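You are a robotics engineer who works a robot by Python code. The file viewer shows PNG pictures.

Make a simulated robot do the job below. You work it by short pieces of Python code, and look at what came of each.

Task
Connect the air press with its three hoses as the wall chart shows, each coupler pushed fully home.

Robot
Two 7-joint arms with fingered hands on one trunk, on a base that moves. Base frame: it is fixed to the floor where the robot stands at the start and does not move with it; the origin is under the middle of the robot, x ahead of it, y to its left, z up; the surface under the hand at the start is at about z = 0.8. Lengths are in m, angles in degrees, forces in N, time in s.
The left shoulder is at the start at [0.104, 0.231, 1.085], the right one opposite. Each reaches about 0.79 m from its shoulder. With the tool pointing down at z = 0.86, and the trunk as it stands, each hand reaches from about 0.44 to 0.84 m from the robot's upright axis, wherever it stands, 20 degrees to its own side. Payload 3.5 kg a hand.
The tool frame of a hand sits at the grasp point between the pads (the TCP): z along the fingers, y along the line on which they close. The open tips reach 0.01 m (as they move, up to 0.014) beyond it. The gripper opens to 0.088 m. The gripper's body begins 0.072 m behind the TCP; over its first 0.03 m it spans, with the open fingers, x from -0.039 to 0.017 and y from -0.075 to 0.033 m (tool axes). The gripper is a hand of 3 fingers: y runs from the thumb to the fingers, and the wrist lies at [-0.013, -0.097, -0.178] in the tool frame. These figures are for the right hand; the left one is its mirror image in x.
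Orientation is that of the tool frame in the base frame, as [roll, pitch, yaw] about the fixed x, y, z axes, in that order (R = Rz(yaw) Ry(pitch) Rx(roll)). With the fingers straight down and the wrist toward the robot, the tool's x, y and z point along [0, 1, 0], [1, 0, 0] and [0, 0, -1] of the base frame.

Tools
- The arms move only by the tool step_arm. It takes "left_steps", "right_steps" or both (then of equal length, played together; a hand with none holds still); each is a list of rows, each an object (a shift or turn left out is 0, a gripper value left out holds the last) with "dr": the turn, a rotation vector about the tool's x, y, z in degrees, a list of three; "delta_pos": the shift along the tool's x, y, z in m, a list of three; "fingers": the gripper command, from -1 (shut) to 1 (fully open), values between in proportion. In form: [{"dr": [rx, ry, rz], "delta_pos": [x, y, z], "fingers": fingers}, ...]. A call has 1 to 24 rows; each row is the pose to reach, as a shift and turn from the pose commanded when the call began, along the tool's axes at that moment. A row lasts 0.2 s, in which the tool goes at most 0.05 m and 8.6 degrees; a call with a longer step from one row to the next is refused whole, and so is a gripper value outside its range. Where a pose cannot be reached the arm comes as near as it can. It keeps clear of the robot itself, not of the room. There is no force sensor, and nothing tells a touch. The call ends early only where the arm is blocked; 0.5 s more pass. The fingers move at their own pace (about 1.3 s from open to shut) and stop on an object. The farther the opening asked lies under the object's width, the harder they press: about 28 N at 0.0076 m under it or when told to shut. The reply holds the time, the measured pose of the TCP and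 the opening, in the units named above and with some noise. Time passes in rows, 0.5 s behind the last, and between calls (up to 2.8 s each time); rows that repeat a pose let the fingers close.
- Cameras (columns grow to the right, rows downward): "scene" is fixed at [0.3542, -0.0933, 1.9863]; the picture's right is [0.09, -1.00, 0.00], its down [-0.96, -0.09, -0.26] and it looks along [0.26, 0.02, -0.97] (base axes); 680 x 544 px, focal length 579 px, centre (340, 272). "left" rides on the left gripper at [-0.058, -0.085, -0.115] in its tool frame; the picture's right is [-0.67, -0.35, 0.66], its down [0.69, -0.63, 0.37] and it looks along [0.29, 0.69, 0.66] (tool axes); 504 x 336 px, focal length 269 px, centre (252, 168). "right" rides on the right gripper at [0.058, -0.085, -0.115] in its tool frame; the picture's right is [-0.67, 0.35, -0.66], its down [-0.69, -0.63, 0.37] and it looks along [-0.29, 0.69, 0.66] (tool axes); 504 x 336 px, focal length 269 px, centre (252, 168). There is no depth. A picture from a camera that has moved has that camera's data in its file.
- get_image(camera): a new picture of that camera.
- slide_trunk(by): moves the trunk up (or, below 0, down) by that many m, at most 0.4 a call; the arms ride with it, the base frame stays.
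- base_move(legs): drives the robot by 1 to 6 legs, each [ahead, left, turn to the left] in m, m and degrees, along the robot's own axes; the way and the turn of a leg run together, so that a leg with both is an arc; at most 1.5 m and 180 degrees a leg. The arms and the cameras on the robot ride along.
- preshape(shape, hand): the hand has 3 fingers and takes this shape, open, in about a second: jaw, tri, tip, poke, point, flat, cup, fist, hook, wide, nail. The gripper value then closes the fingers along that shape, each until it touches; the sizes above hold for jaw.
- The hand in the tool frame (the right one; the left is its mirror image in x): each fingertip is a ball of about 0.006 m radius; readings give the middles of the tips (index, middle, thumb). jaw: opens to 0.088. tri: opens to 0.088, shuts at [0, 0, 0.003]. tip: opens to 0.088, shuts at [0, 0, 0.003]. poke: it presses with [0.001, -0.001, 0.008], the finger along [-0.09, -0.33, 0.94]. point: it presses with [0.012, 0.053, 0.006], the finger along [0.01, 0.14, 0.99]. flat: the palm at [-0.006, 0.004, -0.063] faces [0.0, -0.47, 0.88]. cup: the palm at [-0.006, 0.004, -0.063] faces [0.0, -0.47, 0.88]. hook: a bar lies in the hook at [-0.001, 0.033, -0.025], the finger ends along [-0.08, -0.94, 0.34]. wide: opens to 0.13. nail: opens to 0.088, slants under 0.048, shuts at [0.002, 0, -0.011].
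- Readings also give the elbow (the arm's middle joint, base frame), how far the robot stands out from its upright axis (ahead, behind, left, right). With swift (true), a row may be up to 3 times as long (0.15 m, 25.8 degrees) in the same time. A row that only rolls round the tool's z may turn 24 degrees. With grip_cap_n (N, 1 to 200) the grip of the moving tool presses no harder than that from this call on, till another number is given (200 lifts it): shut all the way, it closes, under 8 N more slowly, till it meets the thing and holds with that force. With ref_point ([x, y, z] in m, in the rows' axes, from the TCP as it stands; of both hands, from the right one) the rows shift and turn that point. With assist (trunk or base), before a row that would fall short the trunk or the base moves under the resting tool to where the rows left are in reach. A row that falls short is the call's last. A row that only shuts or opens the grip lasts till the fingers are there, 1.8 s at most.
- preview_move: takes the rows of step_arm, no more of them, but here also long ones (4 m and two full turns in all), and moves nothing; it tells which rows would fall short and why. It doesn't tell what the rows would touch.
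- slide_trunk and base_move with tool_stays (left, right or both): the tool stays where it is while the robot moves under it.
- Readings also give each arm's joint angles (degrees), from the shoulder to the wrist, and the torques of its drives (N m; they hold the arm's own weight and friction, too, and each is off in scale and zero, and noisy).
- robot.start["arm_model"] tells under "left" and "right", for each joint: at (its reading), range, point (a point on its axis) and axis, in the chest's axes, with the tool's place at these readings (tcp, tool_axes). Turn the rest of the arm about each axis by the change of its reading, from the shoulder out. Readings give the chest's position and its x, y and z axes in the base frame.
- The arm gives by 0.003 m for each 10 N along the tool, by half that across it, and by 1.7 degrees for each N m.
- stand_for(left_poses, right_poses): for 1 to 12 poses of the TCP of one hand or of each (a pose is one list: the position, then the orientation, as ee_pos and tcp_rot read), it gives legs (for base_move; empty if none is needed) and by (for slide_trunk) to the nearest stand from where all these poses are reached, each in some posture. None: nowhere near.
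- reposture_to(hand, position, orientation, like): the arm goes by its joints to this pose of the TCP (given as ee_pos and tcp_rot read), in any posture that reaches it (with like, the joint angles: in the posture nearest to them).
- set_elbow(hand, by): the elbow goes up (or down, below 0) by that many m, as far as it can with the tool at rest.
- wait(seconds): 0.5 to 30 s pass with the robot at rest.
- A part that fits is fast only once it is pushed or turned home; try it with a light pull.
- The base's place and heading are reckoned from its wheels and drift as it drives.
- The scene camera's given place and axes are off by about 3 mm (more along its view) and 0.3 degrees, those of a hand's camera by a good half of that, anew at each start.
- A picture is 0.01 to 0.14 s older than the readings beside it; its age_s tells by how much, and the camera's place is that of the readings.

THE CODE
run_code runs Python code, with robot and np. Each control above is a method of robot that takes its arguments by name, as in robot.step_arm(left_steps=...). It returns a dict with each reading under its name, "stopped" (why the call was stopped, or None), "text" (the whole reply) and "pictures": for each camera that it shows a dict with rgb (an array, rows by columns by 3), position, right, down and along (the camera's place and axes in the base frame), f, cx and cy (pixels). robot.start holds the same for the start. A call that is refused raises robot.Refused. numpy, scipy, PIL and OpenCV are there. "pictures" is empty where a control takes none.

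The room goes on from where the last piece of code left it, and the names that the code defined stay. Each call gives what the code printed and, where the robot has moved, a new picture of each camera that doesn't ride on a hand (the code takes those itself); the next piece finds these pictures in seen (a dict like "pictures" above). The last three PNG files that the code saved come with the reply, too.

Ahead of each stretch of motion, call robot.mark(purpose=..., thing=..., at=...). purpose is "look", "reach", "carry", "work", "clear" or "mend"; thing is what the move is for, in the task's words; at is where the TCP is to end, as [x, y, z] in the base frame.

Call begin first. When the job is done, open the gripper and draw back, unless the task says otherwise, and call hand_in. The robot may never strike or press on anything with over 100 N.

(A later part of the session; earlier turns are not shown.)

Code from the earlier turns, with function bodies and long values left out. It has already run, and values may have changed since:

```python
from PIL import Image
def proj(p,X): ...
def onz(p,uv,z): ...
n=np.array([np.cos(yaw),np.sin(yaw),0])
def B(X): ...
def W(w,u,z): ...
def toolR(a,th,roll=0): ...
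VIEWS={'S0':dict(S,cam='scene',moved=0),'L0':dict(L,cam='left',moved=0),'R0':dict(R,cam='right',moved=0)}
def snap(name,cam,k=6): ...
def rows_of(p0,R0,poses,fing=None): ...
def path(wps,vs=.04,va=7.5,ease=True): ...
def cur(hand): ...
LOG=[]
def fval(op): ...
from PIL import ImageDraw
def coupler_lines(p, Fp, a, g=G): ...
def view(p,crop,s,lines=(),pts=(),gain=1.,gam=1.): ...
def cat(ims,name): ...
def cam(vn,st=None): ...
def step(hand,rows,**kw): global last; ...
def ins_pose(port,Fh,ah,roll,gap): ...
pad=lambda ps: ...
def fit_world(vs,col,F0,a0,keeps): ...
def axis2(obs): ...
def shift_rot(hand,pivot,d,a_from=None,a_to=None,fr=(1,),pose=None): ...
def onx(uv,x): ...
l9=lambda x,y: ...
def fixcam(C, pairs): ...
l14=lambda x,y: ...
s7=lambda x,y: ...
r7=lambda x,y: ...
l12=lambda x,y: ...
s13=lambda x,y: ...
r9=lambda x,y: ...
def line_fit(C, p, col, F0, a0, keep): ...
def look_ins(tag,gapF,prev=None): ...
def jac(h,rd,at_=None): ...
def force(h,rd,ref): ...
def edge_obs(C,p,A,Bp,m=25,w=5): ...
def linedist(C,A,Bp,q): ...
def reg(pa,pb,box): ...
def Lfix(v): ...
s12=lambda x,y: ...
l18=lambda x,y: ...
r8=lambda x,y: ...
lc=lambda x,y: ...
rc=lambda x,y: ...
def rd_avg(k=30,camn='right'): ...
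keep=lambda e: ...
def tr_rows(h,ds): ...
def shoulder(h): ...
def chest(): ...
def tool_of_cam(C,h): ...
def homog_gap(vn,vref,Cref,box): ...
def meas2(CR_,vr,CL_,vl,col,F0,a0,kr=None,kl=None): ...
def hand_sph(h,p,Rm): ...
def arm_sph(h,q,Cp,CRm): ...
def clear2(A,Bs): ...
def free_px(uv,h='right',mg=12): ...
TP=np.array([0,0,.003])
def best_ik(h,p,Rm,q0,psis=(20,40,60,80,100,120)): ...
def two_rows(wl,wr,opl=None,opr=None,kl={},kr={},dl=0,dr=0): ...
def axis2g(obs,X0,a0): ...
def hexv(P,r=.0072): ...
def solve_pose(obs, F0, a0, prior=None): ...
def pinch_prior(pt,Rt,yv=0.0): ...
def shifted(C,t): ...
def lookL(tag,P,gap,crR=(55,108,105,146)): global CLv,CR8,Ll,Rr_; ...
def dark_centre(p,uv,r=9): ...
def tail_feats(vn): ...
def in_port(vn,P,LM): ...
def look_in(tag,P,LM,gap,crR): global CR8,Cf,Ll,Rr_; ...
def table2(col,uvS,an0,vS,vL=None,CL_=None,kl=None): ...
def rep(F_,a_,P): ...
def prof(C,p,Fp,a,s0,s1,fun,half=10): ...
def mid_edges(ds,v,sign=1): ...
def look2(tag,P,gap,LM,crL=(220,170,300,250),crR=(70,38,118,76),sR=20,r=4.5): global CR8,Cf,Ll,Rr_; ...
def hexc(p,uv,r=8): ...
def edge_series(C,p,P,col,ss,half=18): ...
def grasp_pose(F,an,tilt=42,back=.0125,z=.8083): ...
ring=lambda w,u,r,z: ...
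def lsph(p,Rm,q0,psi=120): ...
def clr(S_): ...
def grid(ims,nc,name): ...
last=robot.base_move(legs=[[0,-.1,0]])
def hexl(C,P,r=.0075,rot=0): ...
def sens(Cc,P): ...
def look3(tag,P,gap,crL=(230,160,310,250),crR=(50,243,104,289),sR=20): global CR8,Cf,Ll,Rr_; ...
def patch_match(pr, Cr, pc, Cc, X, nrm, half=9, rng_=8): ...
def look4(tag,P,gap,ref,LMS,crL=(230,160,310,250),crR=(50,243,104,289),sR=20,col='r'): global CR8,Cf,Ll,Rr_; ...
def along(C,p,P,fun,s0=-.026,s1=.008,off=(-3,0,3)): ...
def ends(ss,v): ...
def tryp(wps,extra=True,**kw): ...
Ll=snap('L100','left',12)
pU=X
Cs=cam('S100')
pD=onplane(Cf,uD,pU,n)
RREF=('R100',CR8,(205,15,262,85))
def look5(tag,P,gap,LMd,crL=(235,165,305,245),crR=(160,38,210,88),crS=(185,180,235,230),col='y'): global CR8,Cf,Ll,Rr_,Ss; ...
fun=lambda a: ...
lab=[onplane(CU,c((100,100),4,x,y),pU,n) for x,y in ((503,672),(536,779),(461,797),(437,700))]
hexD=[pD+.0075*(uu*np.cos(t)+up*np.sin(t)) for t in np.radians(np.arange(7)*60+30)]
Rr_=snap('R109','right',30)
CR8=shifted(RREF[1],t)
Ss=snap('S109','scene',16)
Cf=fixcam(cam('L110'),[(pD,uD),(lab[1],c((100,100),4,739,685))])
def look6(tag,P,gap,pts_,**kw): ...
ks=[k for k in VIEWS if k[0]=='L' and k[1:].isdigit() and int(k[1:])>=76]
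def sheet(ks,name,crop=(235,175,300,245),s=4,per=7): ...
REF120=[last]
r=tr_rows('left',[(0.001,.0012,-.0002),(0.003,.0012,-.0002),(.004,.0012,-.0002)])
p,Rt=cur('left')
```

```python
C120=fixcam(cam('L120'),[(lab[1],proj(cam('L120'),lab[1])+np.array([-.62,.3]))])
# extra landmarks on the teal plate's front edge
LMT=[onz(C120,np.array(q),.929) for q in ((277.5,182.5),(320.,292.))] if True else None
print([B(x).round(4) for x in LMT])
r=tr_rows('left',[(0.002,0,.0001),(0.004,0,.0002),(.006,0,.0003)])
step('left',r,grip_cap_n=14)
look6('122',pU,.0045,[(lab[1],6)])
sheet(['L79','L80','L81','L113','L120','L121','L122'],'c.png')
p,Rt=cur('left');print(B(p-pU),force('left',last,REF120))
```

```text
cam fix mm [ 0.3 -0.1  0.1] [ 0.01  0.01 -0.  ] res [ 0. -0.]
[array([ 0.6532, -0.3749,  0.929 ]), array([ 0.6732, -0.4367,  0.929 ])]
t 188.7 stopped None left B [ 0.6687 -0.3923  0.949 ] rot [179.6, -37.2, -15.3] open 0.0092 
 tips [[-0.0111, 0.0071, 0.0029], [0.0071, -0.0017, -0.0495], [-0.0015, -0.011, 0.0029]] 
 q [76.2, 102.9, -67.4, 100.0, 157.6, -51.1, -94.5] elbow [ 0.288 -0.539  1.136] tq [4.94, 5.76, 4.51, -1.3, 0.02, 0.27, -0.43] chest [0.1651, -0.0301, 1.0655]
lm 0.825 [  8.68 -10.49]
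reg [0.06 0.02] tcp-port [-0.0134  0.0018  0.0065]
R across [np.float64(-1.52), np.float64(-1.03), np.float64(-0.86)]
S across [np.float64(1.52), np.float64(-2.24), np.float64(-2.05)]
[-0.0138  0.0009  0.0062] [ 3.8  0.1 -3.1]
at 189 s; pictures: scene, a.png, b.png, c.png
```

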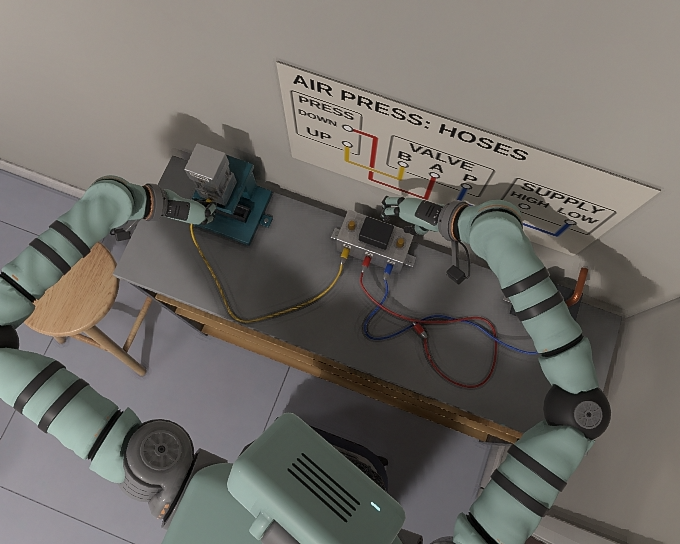

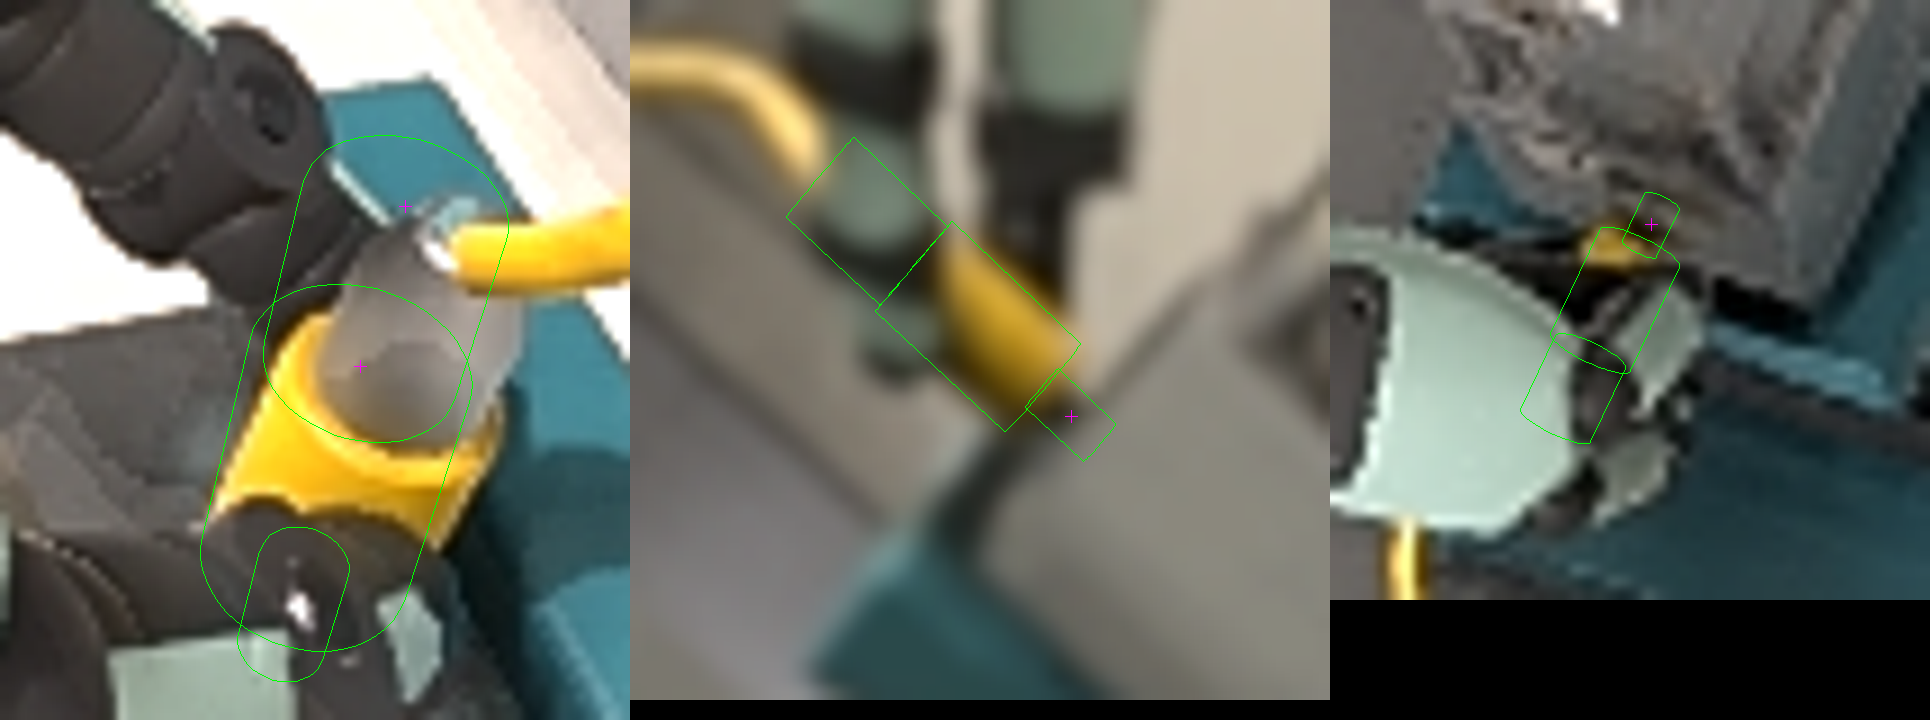

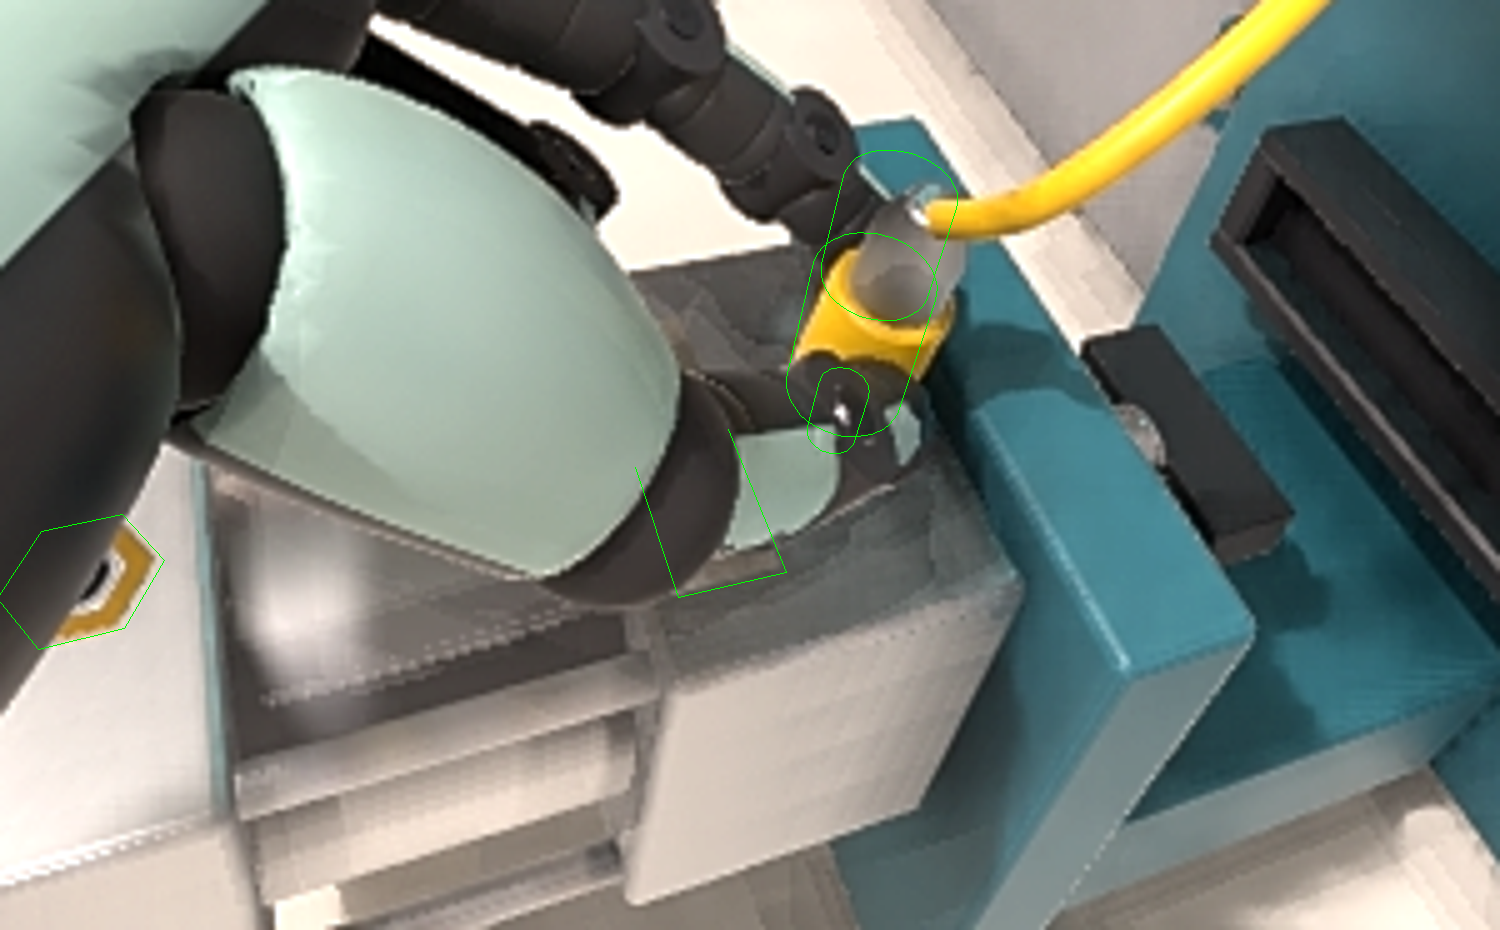

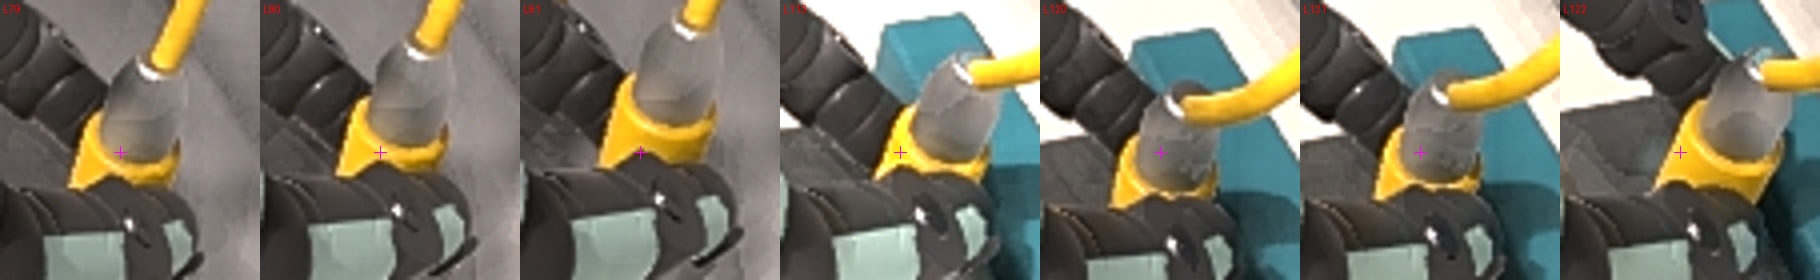

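```python
p,Rt=cur('left')
print(robot.start['arm_model']['left'].keys() if isinstance(robot.start['arm_model']['left'],dict) else '')
am=robot.start['arm_model']['left']
print([j['range'] for j in am['joints']] if 'joints' in am else am)
for th,roll in ((55,0),(65,0),(75,0),(90,0),(75,20),(75,-20),(90,30),(90,-30)):
    Rm=toolR(n,th,roll);tp=pU-n*.022-Rm@TP
    ps=path([(p,Rt),(tp,Rm)])
    pv=robot.preview_move(left_steps=rows_of(p,Rt,ps))
    print(th,roll,pv['text'][:330].replace('\n',' '));print()
```

```text
dict_keys(['at', 'range', 'point', 'axis', 'slides', 'tcp', 'tool_axes'])
{'at': [130.11, 60.16, -65.0, 88.79, 130.63, -122.54, 100.13], 'range': [[-66.0, 170.0], [-23.0, 147.0], [-147.0, 147.0], [2.0, 144.0], [-164.0, 164.0], [-164.0, 164.0], [-172.0, 172.0]], 'point': [[0.0357, 0.1736, 0.0004], [0.0508, 0.2314, 0.0317], [0.1011, 0.2777, 0.0907], [0.2243, 0.3612, 0.2428], [0.2594, 0.3001, 0.3078], [0.3002, 0.1377, 0.4066], [0.3432, 0.1377, 0.3723]], 'axis': [[0.001, -0.9555, -0.295], [-0.6472, -0.2255, 0.7282], [-0.5571, -0.5122, -0.6537], [0.8065, -0.1459, -0.573], [-0.2099, 0.8353, -0.5081], [-0.923, 0.1517, -0.3537], [-0.7811, 0.0002, 0.6244]], 'slides': [False, False, False, False, False, False, False], 'tcp': [0.4382, 0.1249, 0.2584], 'tool_axes': [[-0.0004, 1.0, -0.0008], [0.9687, 0.0005, 0.2481], [0.2481, -0.0006, -0.9687]]}
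55 0 every row is in reach left fingertips at the last pose, as now bent (base frame): [[0.736, 0.196, 0.932], [0.707, 0.213, 0.977], [0.745, 0.212, 0.941]]

65 0 every row is in reach left fingertips at the last pose, as now bent (base frame): [[0.737, 0.195, 0.931], [0.702, 0.215, 0.969], [0.745, 0.212, 0.941]]

75 0 every row is in reach left fingertips at the last pose, as now bent (base frame): [[0.739, 0.195, 0.93], [0.698, 0.216, 0.961], [0.746, 0.212, 0.94]]

90 0 every row is in reach left fingertips at the last pose, as now bent (base frame): [[0.742, 0.194, 0.93], [0.694, 0.217, 0.948], [0.746, 0.212, 0.94]]

75 20 every row is in reach left fingertips at the last pose, as now bent (base frame): [[0.74, 0.199, 0.928], [0.696, 0.209, 0.961], [0.745, 0.211, 0.944]]

75 -20 every row is in reach left fingertips at the last pose, as now bent (base frame): [[0.738, 0.192, 0.933], [0.699, 0.222, 0.959], [0.745, 0.211, 0.937]]

90 30 every row is in reach left fingertips at the last pose, as now bent (base frame): [[0.744, 0.2, 0.928], [0.693, 0.213, 0.948], [0.746, 0.211, 0.946]]

90 -30 every row is in reach left fingertips at the last pose, as now bent (base frame): [[0.741, 0.19, 0.935], [0.695, 0.22, 0.946], [0.745, 0.21, 0.935]]
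at 189 s; pictures: scene
```

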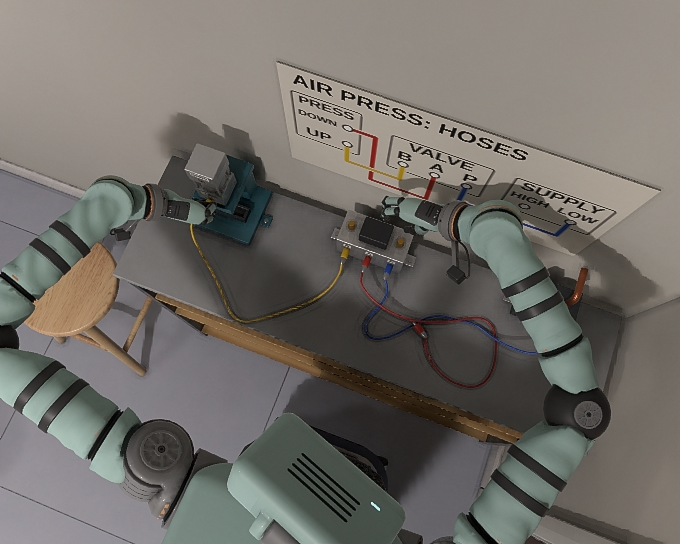

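```python
p,Rt=cur('left')
R90=toolR(n,88);tp=pU+W(-.0195,-.002,0.0)-R90@TP
robot.mark(purpose='mend',thing='yellow hose coupler in PRESS UP',at=[float(v) for v in tp])
p1=p+W(-.003,-.0005,0)
mid=toolR(n,50)
ps=[(p1,Rt),(p1+W(-.001,0,0),Rt)]+path([(p1+W(-.001,0,0),Rt),(pU+W(-.0195,-.002,0.001)-mid@TP,mid),(tp,R90)])
rows=rows_of(p,Rt,ps,fval(.031))
print(len(rows),robot.preview_move(left_steps=rows)['text'][:60])
step('left',rows)
def look7(tag,P,gap,crL=(215,150,325,260),crR=(160,38,210,88),crS=(185,180,235,230)):
    global Rr_,Ll,Cf,CR8,Ss
    Rr_=snap('R'+tag,'right',30);Ll=snap('L'+tag,'left',10);Ss=snap('S'+tag,'scene',10);Cf=cam('L'+tag)
    t=reg(VIEWS[RREF[0]],Rr_,RREF[2]);CR8=shifted(RREF[1],t);Fm=P-n*gap
    print('reg',t.round(2),'tcp-port',B(tool_of_cam(Cf,'left')[0]-P).round(4),'raw',B(cur('left')[0]-P).round(4))
    cat([view(Ll,crL,6,coupler_lines(Cf,Fm,n),pts=[proj(Cf,Fm-n*.0326),proj(Cf,Fm-n*.0191)],gain=2),view(Rr_,crR,13,coupler_lines(CR8,Fm,n),pts=[proj(CR8,P)],gain=1.7),view(Ss,crS,12,coupler_lines(Cs,Fm,n),pts=[proj(Cs,P)],gain=1.6)],'a.png')
    view(Ll,(0,0,504,336),3,[proj(Cf,np.array(lab)),proj(Cf,np.array(hexD))]+coupler_lines(Cf,Fm,n),gain=1.6).save('b.png')
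look7('123',pU,.004)
```

```text
10 every row is in reach
left fingertips at the last pose, as n
t 191.6 stopped None left B [ 0.6618 -0.3954  0.9405] rot [-172.0, -88.0, -23.6] open 0.032 
 tips [[0.0001, 0.0214, 0.0027], [0.0069, -0.0032, -0.04], [0.0004, -0.022, 0.0028]] 
 q [2.3, 61.8, 15.7, 111.6, 136.3, -32.7, -142.0] elbow [ 0.198 -0.522  0.917] tq [3.19, 8.01, 4.98, 1.61, 0.32, 0.23, -0.2] chest [0.1666, -0.0296, 1.0644]
reg [-0.05  0.24] tcp-port [-0.0221 -0.0019 -0.0029] raw [-0.0207 -0.0022 -0.0023]
at 192 s; pictures: scene, a.png, b.png
```

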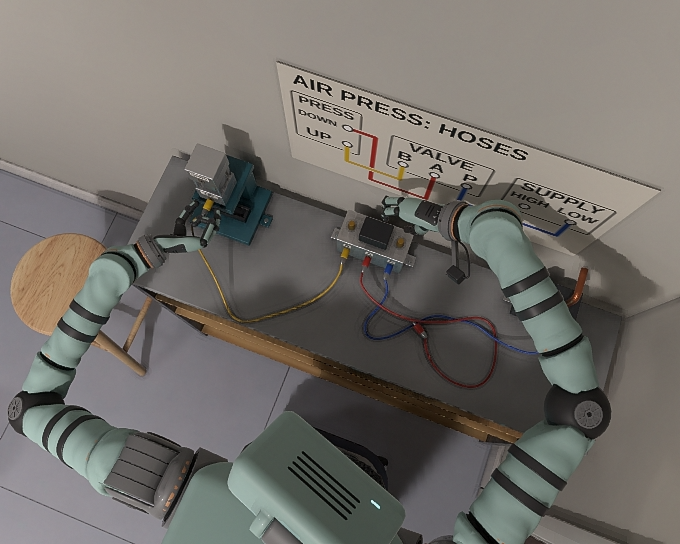

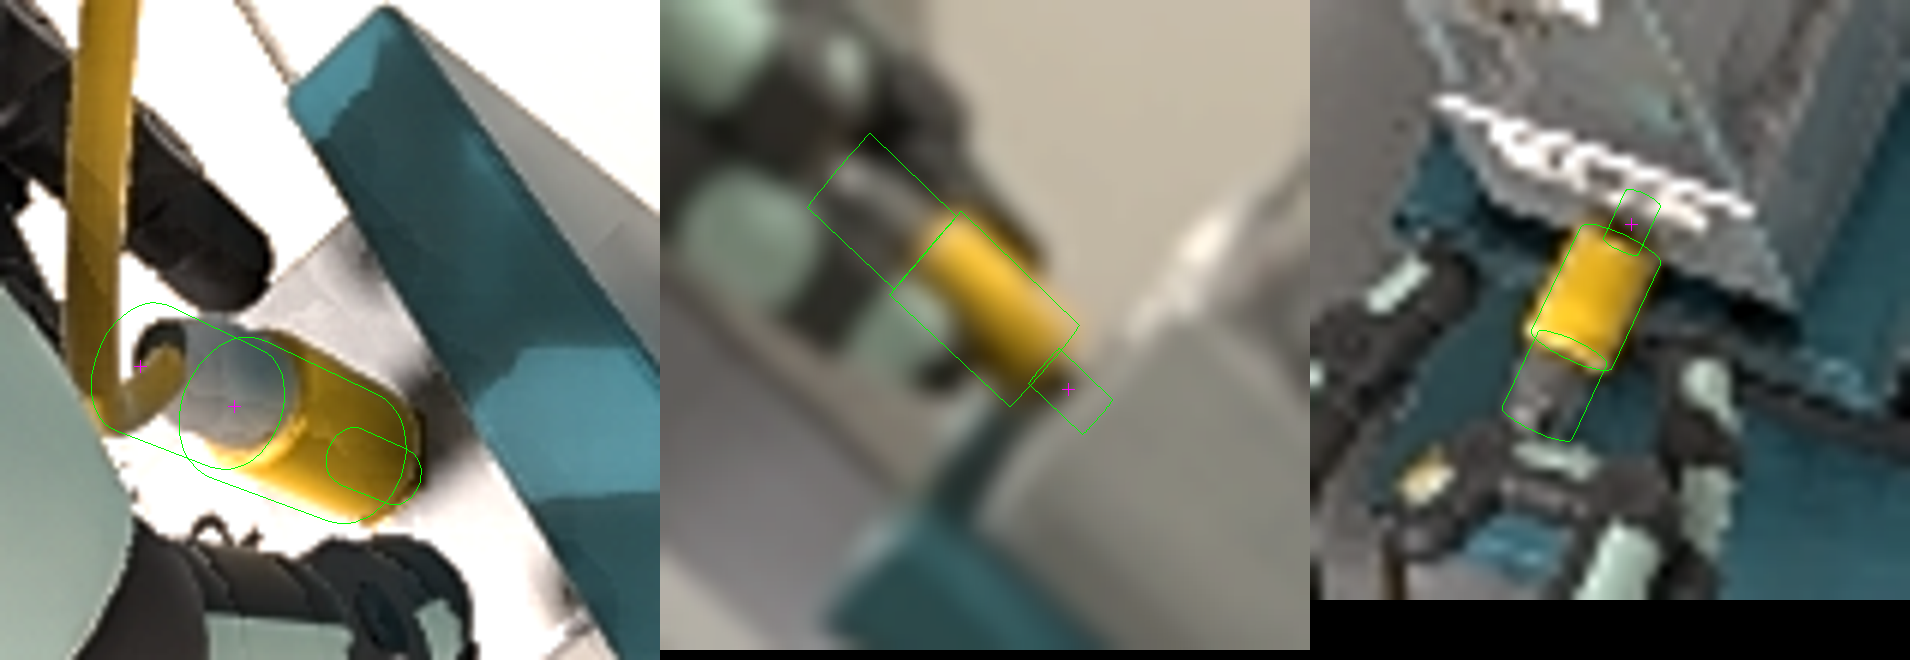

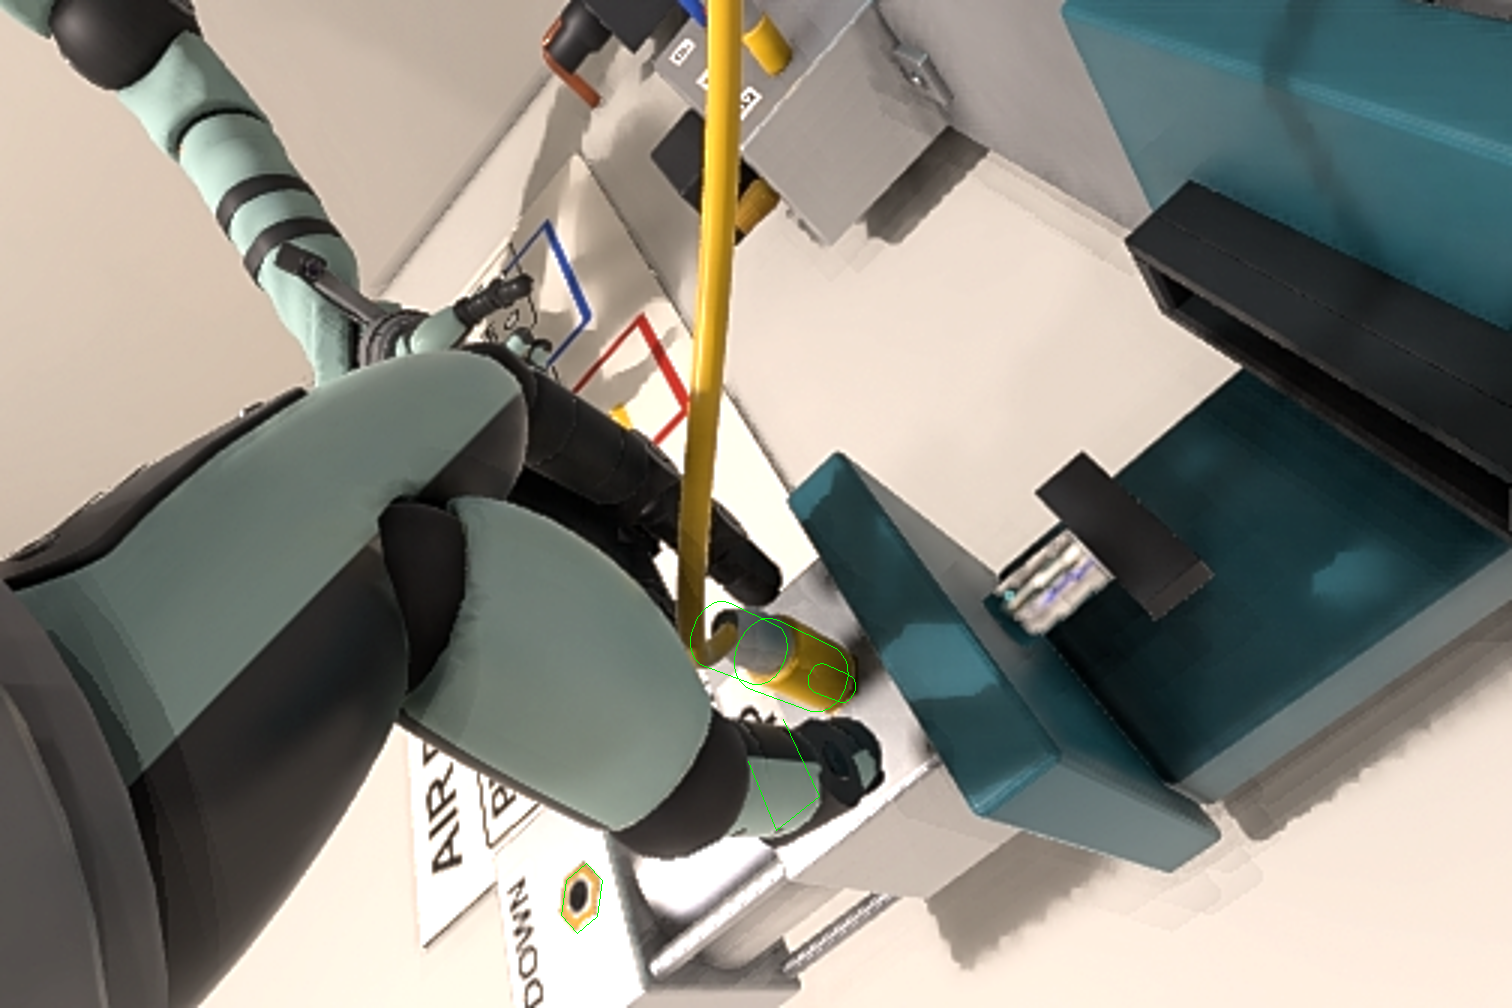

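```python
view(Ll,(225,185,300,250),14,coupler_lines(Cf,pU-n*.003,n),gain=1.5).save('a.png')
view(Ll,(175,280,215,320),14,[proj(Cf,np.array(hexD))],pts=[proj(Cf,pD)],gain=1.).save('b.png')
```

```text
at 192 s; pictures: a.png, b.png
```

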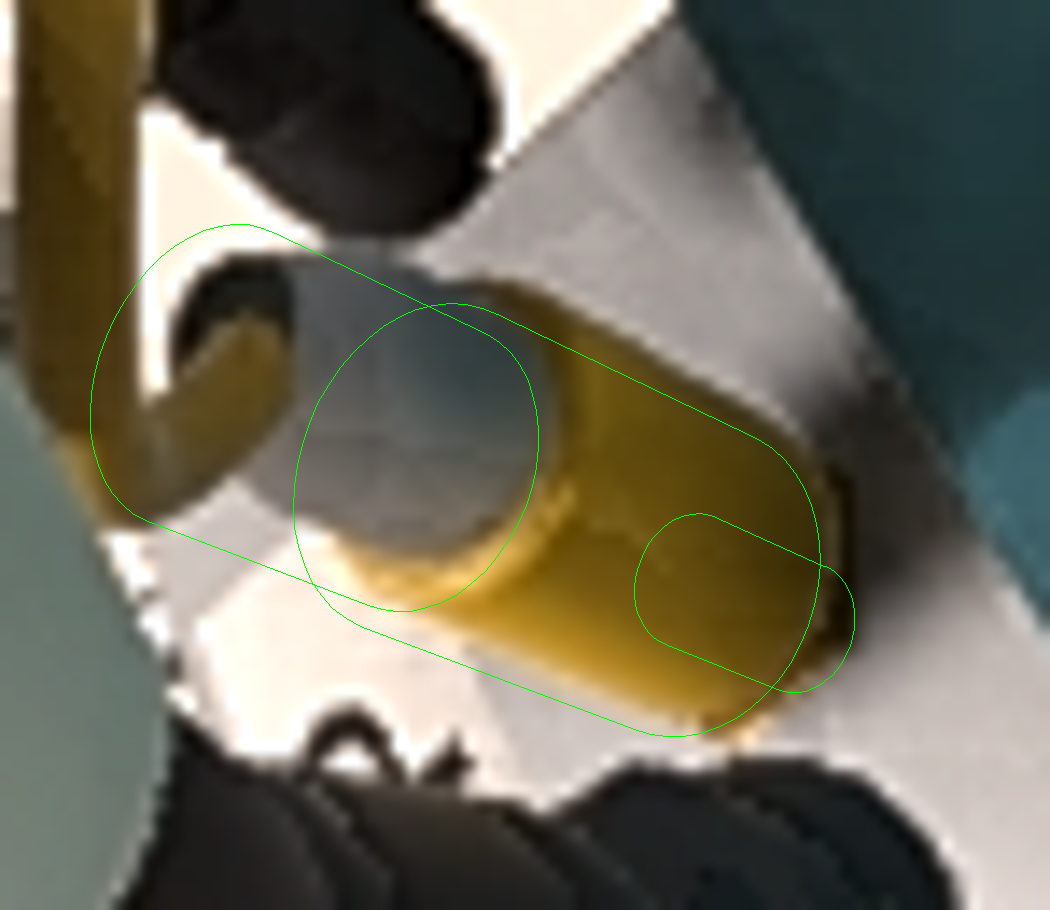

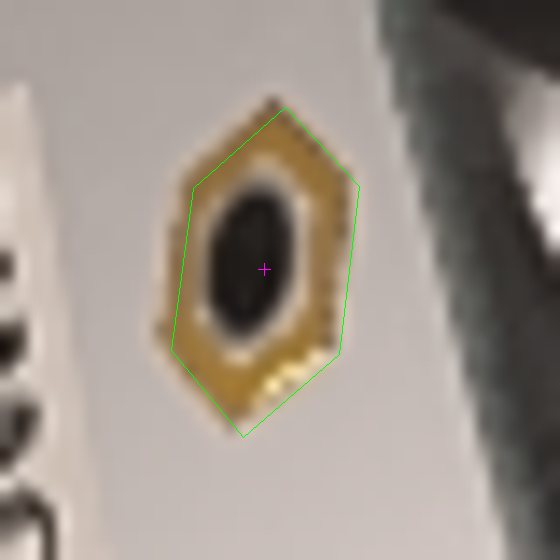

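```python
Cf=fixcam(cam('L123'),[(pD,dark_centre(Ll,proj(cam('L123'),pD),r=6))])
def px(x,y):return np.array([225+x/14,185+y/14])
obs=[(Cf,-.0191,px(440,437),.5,.7),(Cf,-.0326,px(232,345),.6,2.),(Cf,0,px(720,578),.6,.8)]
fy=lambda a:a[...,0]-a[...,2]
for nm,Cc,pp in (('R',CR8,Rr_),('S',Cs,Ss)):
    Fm=pU-n*.003
    for s in (-.016,-.012,-.008,-.003):
        ds,v,e=prof(Cc,pp,Fm,n,s-.001,s+.001,fy,half=9);l,r=mid_edges(ds,v,1);print(nm,s,round(l,2),round(r,2),round((l+r)/2,2))
        if nm=='S' and s in(-.016,-.003):obs.append((Cc,s,proj(Cc,Fm+n*s)+e*(l+r)/2,.2,50))
    print(sens(Cc,pU),ends(*along(Cc,pp,pU,fy,s0=-.03)))
print(sens(Cf,pU-n*.02))
Fy,ay=solve_pose(obs,pU-n*.003,n);print(B(Fy-pU).round(4),B(ay).round(3),B(Fy-ay*.016-pU).round(4))
tp_,Rc=tool_of_cam(Cf,'left');print('tips',[B(tp_+Rc@np.array(last['left_fingertips'][i])-pU).round(4) for i in (0,2)])
cat([view(Ll,(225,185,300,250),9,coupler_lines(Cf,Fy,ay),gain=1.5),view(Rr_,(160,38,210,88),12,coupler_lines(CR8,Fy,ay),gain=1.7),view(Ss,(185,180,235,230),12,coupler_lines(Cs,Fy,ay),gain=1.6)],'a.png')
```

```text
cam fix mm [ 0.6  0.3 -0. ] [-0.01  0.03 -0.02] res [0. 0.]
R -0.016 -4.48 0.56 -1.96
R -0.012 -4.51 0.76 -1.87
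R -0.008 -4.02 1.22 -1.4
R -0.003 -3.82 2.0 -0.91
[[-0.    0.21 -0.56]
 [ 0.64  0.04 -0.02]] (np.float64(-23.6), np.float64(-2.8))
S -0.016 -4.13 3.1 -0.51
S -0.012 -3.97 2.99 -0.49
S -0.008 -3.98 3.01 -0.49
S -0.003 -3.84 3.01 -0.41
[[-0.    0.5  -0.18]
 [ 0.5   0.05  0.13]] (np.float64(-24.0), np.float64(-2.8))
[[-0.   -0.95  1.46]
 [ 1.16 -1.09 -0.68]]
res [ 0.6 -0.5 -0.4  0.2 -0.6  0.5 -0.  -0.7 -0.   0.7]
[-0.0039 -0.002  -0.0022] [ 1.    -0.025  0.007] [-0.0199 -0.0016 -0.0023]
tips [array([-0.0188,  0.0191, -0.0033]), array([-0.0187, -0.0243, -0.0027])]
at 192 s; pictures: a.png
```

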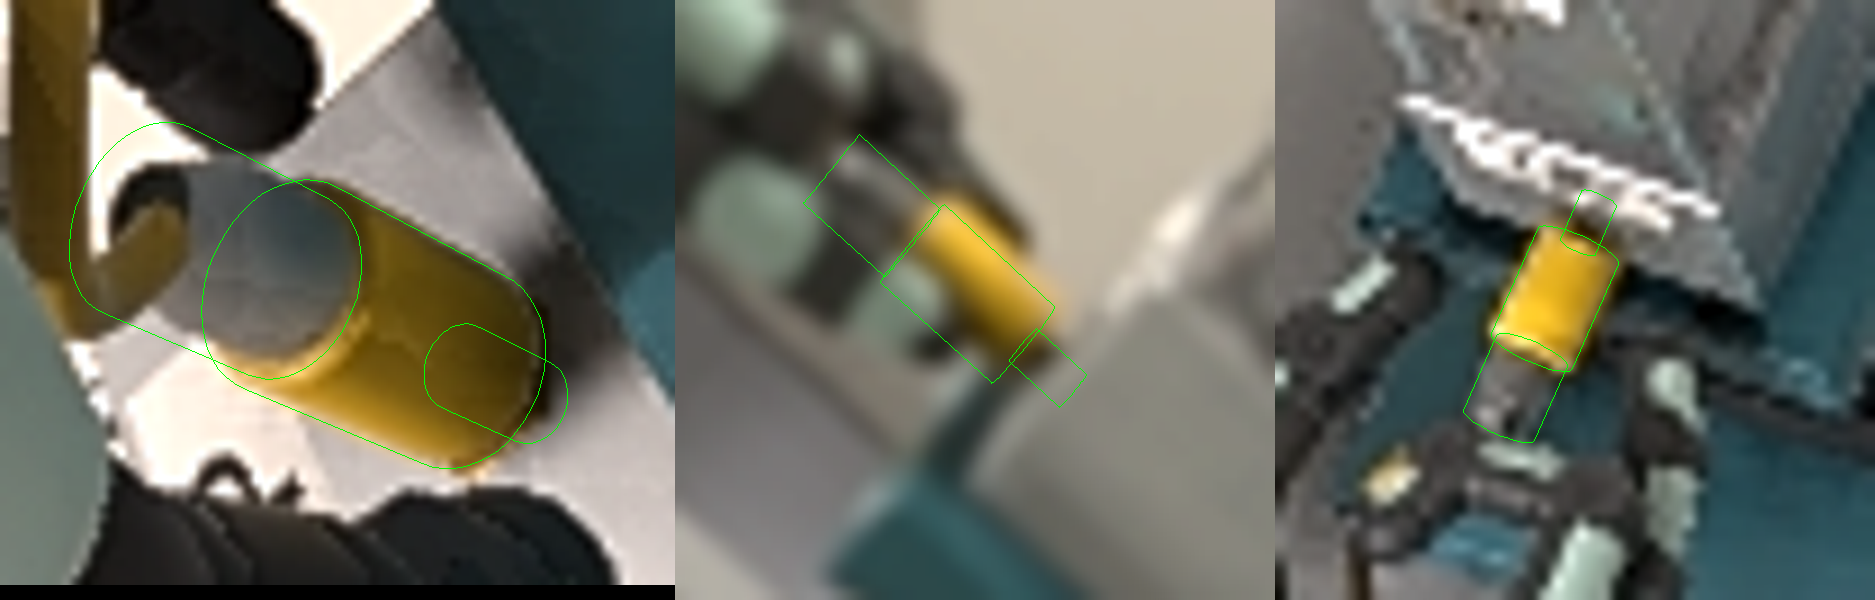

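```python
p,Rt=cur('left')
robot.mark(purpose='reach',thing='yellow hose coupler in PRESS UP',at=[float(v) for v in p+W(-.0005,.0013,.0009)])
r=tr_rows('left',[(-.0005,.0013,.0009)]*4)
for x in r:x['fingers']=-1.
step('left',r,grip_cap_n=8)
REF124=[last]
def look8(tag,P,gap,lm=True):
    global Rr_,Ll,Cf,CR8,Ss
    Rr_=snap('R'+tag,'right',30);Ll=snap('L'+tag,'left',10);Ss=snap('S'+tag,'scene',10);Cf=cam('L'+tag)
    if lm:Cf=fixcam(Cf,[(pD,dark_centre(Ll,proj(Cf,pD),r=6))])
    t=reg(VIEWS[RREF[0]],Rr_,RREF[2]);CR8=shifted(RREF[1],t);Fm=P-n*gap
    tp_,Rc=tool_of_cam(Cf,'left')
    print('reg',t.round(2),'tcp-port',B(tp_-P).round(4),'raw',B(cur('left')[0]-P).round(4),'tips',[B(tp_+Rc@np.array(last['left_fingertips'][i])-P).round(4) for i in (0,2)])
    cat([view(Ll,(220,180,305,255),8,coupler_lines(Cf,Fm,n),pts=[proj(Cf,Fm-n*.0326),proj(Cf,Fm-n*.0191)],gain=1.5),view(Rr_,(160,38,210,88),12,coupler_lines(CR8,Fm,n),pts=[proj(CR8,P)],gain=1.7),view(Ss,(185,180,235,230),12,coupler_lines(Cs,Fm,n),pts=[proj(Cs,P)],gain=1.6)],'a.png')
    for nm,Cc,pp in (('R',CR8,Rr_),('S',Cs,Ss)):
        print(nm,'across',[round(float(np.mean(mid_edges(*prof(Cc,pp,Fm,n,s-.001,s+.001,fy,half=8)[:2],1))),2) for s in (-.016,-.009,-.003)],ends(*along(Cc,pp,P,fy,s0=-.03)))
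look8('124',pU,.0032)
```

```text
t 192.8 stopped None left B [ 0.6605 -0.3939  0.941 ] rot [-172.4, -87.9, -23.2] open 0.0078 
 tips [[-0.0001, 0.0119, 0.0036], [0.0069, -0.0032, -0.04], [-0.0001, -0.0118, 0.0022]] 
 q [2.2, 62.1, 15.7, 111.9, 136.3, -32.4, -141.8] elbow [ 0.203 -0.523  0.921] tq [3.22, 7.87, 5.09, 1.61, 0.42, 0.16, -0.18] chest [0.1665, -0.0297, 1.0644]
cam fix mm [-0.3  0.7 -0.4] [-0.04 -0.02 -0.  ] res [-0.  0.]
reg [0.03 0.08] tcp-port [-0.0215 -0.0001 -0.0012] raw [-0.0221 -0.0007 -0.0018] tips [array([-0.0179,  0.0118, -0.0015]), array([-0.0194, -0.0119, -0.0013])]
R across [-2.26, -1.99, -1.44] (np.float64(-16.8), np.float64(-2.8))
S across [-0.81, -0.6, -0.23] (np.float64(-24.0), np.float64(-2.8))
at 193 s; pictures: scene, a.png
```

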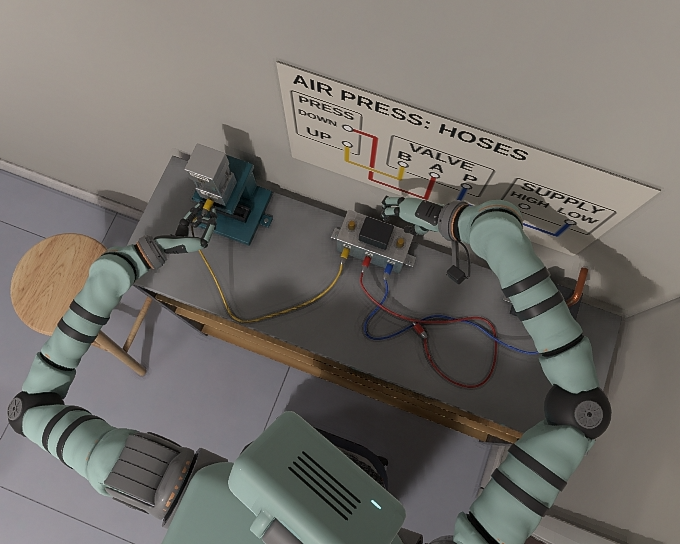

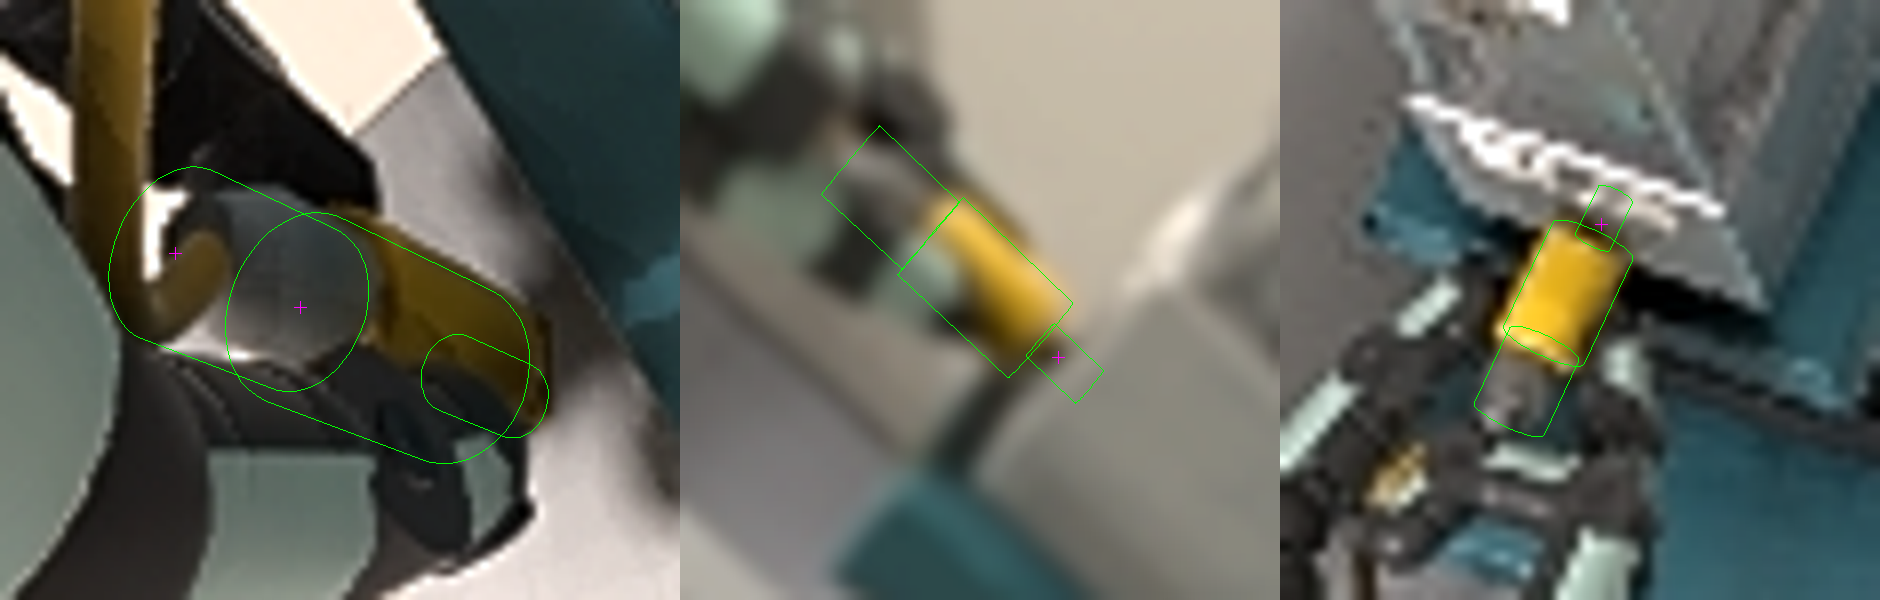

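```python
p,Rt=cur('left')
robot.mark(purpose='work',thing='yellow hose coupler into PRESS UP',at=[float(v) for v in p+W(.004,.001,.0012)])
step('left',tr_rows('left',[(.001,.0009,.0012),(.003,.001,.0013),(.005,.001,.0013),(.007,.001,.0013)]),grip_cap_n=13)
look8('125',pU,.002);print(force('left',last,REF124))
```

```text
t 194.1 stopped None left B [ 0.6657 -0.3932  0.9429] rot [-169.2, -87.9, -26.5] open 0.0088 
 tips [[-0.0013, 0.0105, 0.0027], [0.0069, -0.0031, -0.0478], [0.0002, -0.0109, 0.002]] 
 q [3.6, 62.7, 14.6, 111.3, 135.6, -31.9, -141.1] elbow [ 0.206 -0.527  0.92 ] tq [4.74, 9.18, 5.76, 0.9, 0.16, 0.83, -0.31] chest [0.1644, -0.0299, 1.066]
cam fix mm [-0.4  0.6 -0.4] [-0.04 -0.02  0.  ] res [-0.  0.]
reg [0.29 0.92] tcp-port [-0.0179  0.0009  0.0004] raw [-0.0169  0.      0.0001] tips [array([-0.0153,  0.0114, -0.001 ]), array([-0.016 , -0.01  ,  0.0006])]
R across [-2.89, -2.76, -2.16] (np.float64(-12.6), np.float64(-10.0))
S across [-0.83, -0.87, -0.26] (np.float64(-21.4), np.float64(-0.6))
[ 8.4 -0.2  0.9]
at 194 s; pictures: scene, a.png
```

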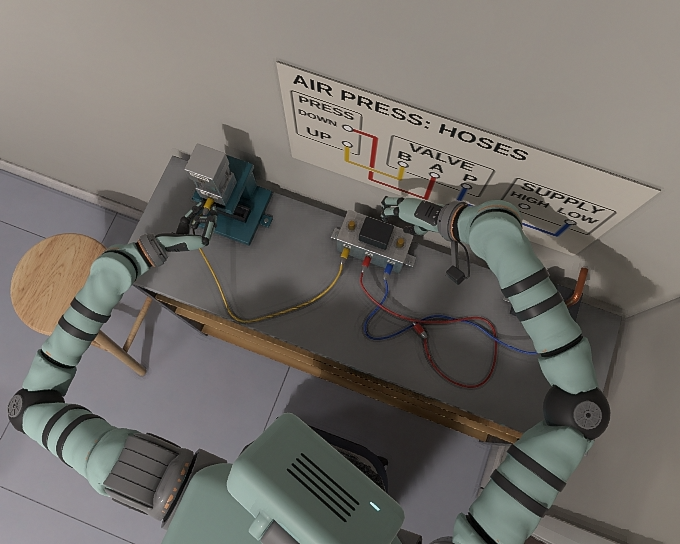

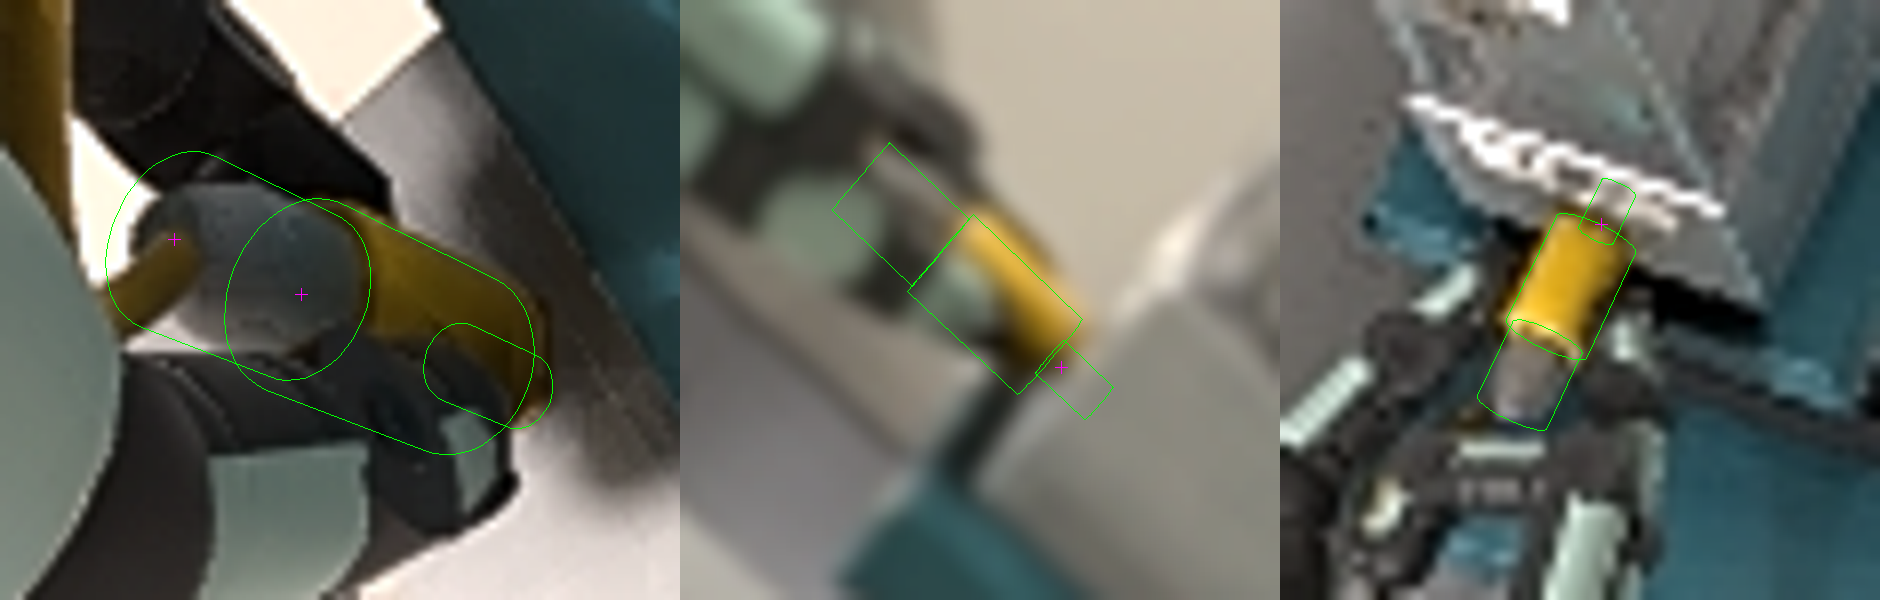

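```python
step('left',tr_rows('left',[(.002,0.0002,0),(.004,0.0003,0),(.006,0.0003,0),(.008,0.0003,0)]),grip_cap_n=16)
look8('126',pU,.0);print(force('left',last,REF124))
```

```text
t 195.2 stopped None left B [ 0.668  -0.3927  0.9435] rot [-169.2, -87.9, -26.5] open 0.0087 
 tips [[-0.0025, 0.0087, 0.0029], [0.0064, -0.0023, -0.0491], [0.0002, -0.0109, 0.002]] 
 q [5.0, 62.5, 13.6, 110.2, 135.4, -32.2, -141.0] elbow [ 0.21  -0.526  0.918] tq [5.59, 8.17, 4.95, 0.12, -0.06, 1.08, -0.31] chest [0.1618, -0.0298, 1.0647]
cam fix mm [-0.3 -0.4  0.1] [ 0.02 -0.01  0.01] res [-0. -0.]
reg [0.6  1.86] tcp-port [-0.0149  0.0008 -0.0001] raw [-0.0146  0.0005  0.0007] tips [array([-0.0121,  0.0095, -0.0028]), array([-0.0129, -0.0101,  0.0001])]
R across [-2.74, -2.69, -2.25] (np.float64(-21.8), np.float64(-10.0))
S across [-0.6, -0.83, -0.53] (np.float64(-20.2), np.float64(-0.0))
[16.8  1.4 -1. ]
at 195 s; pictures: scene, a.png
```

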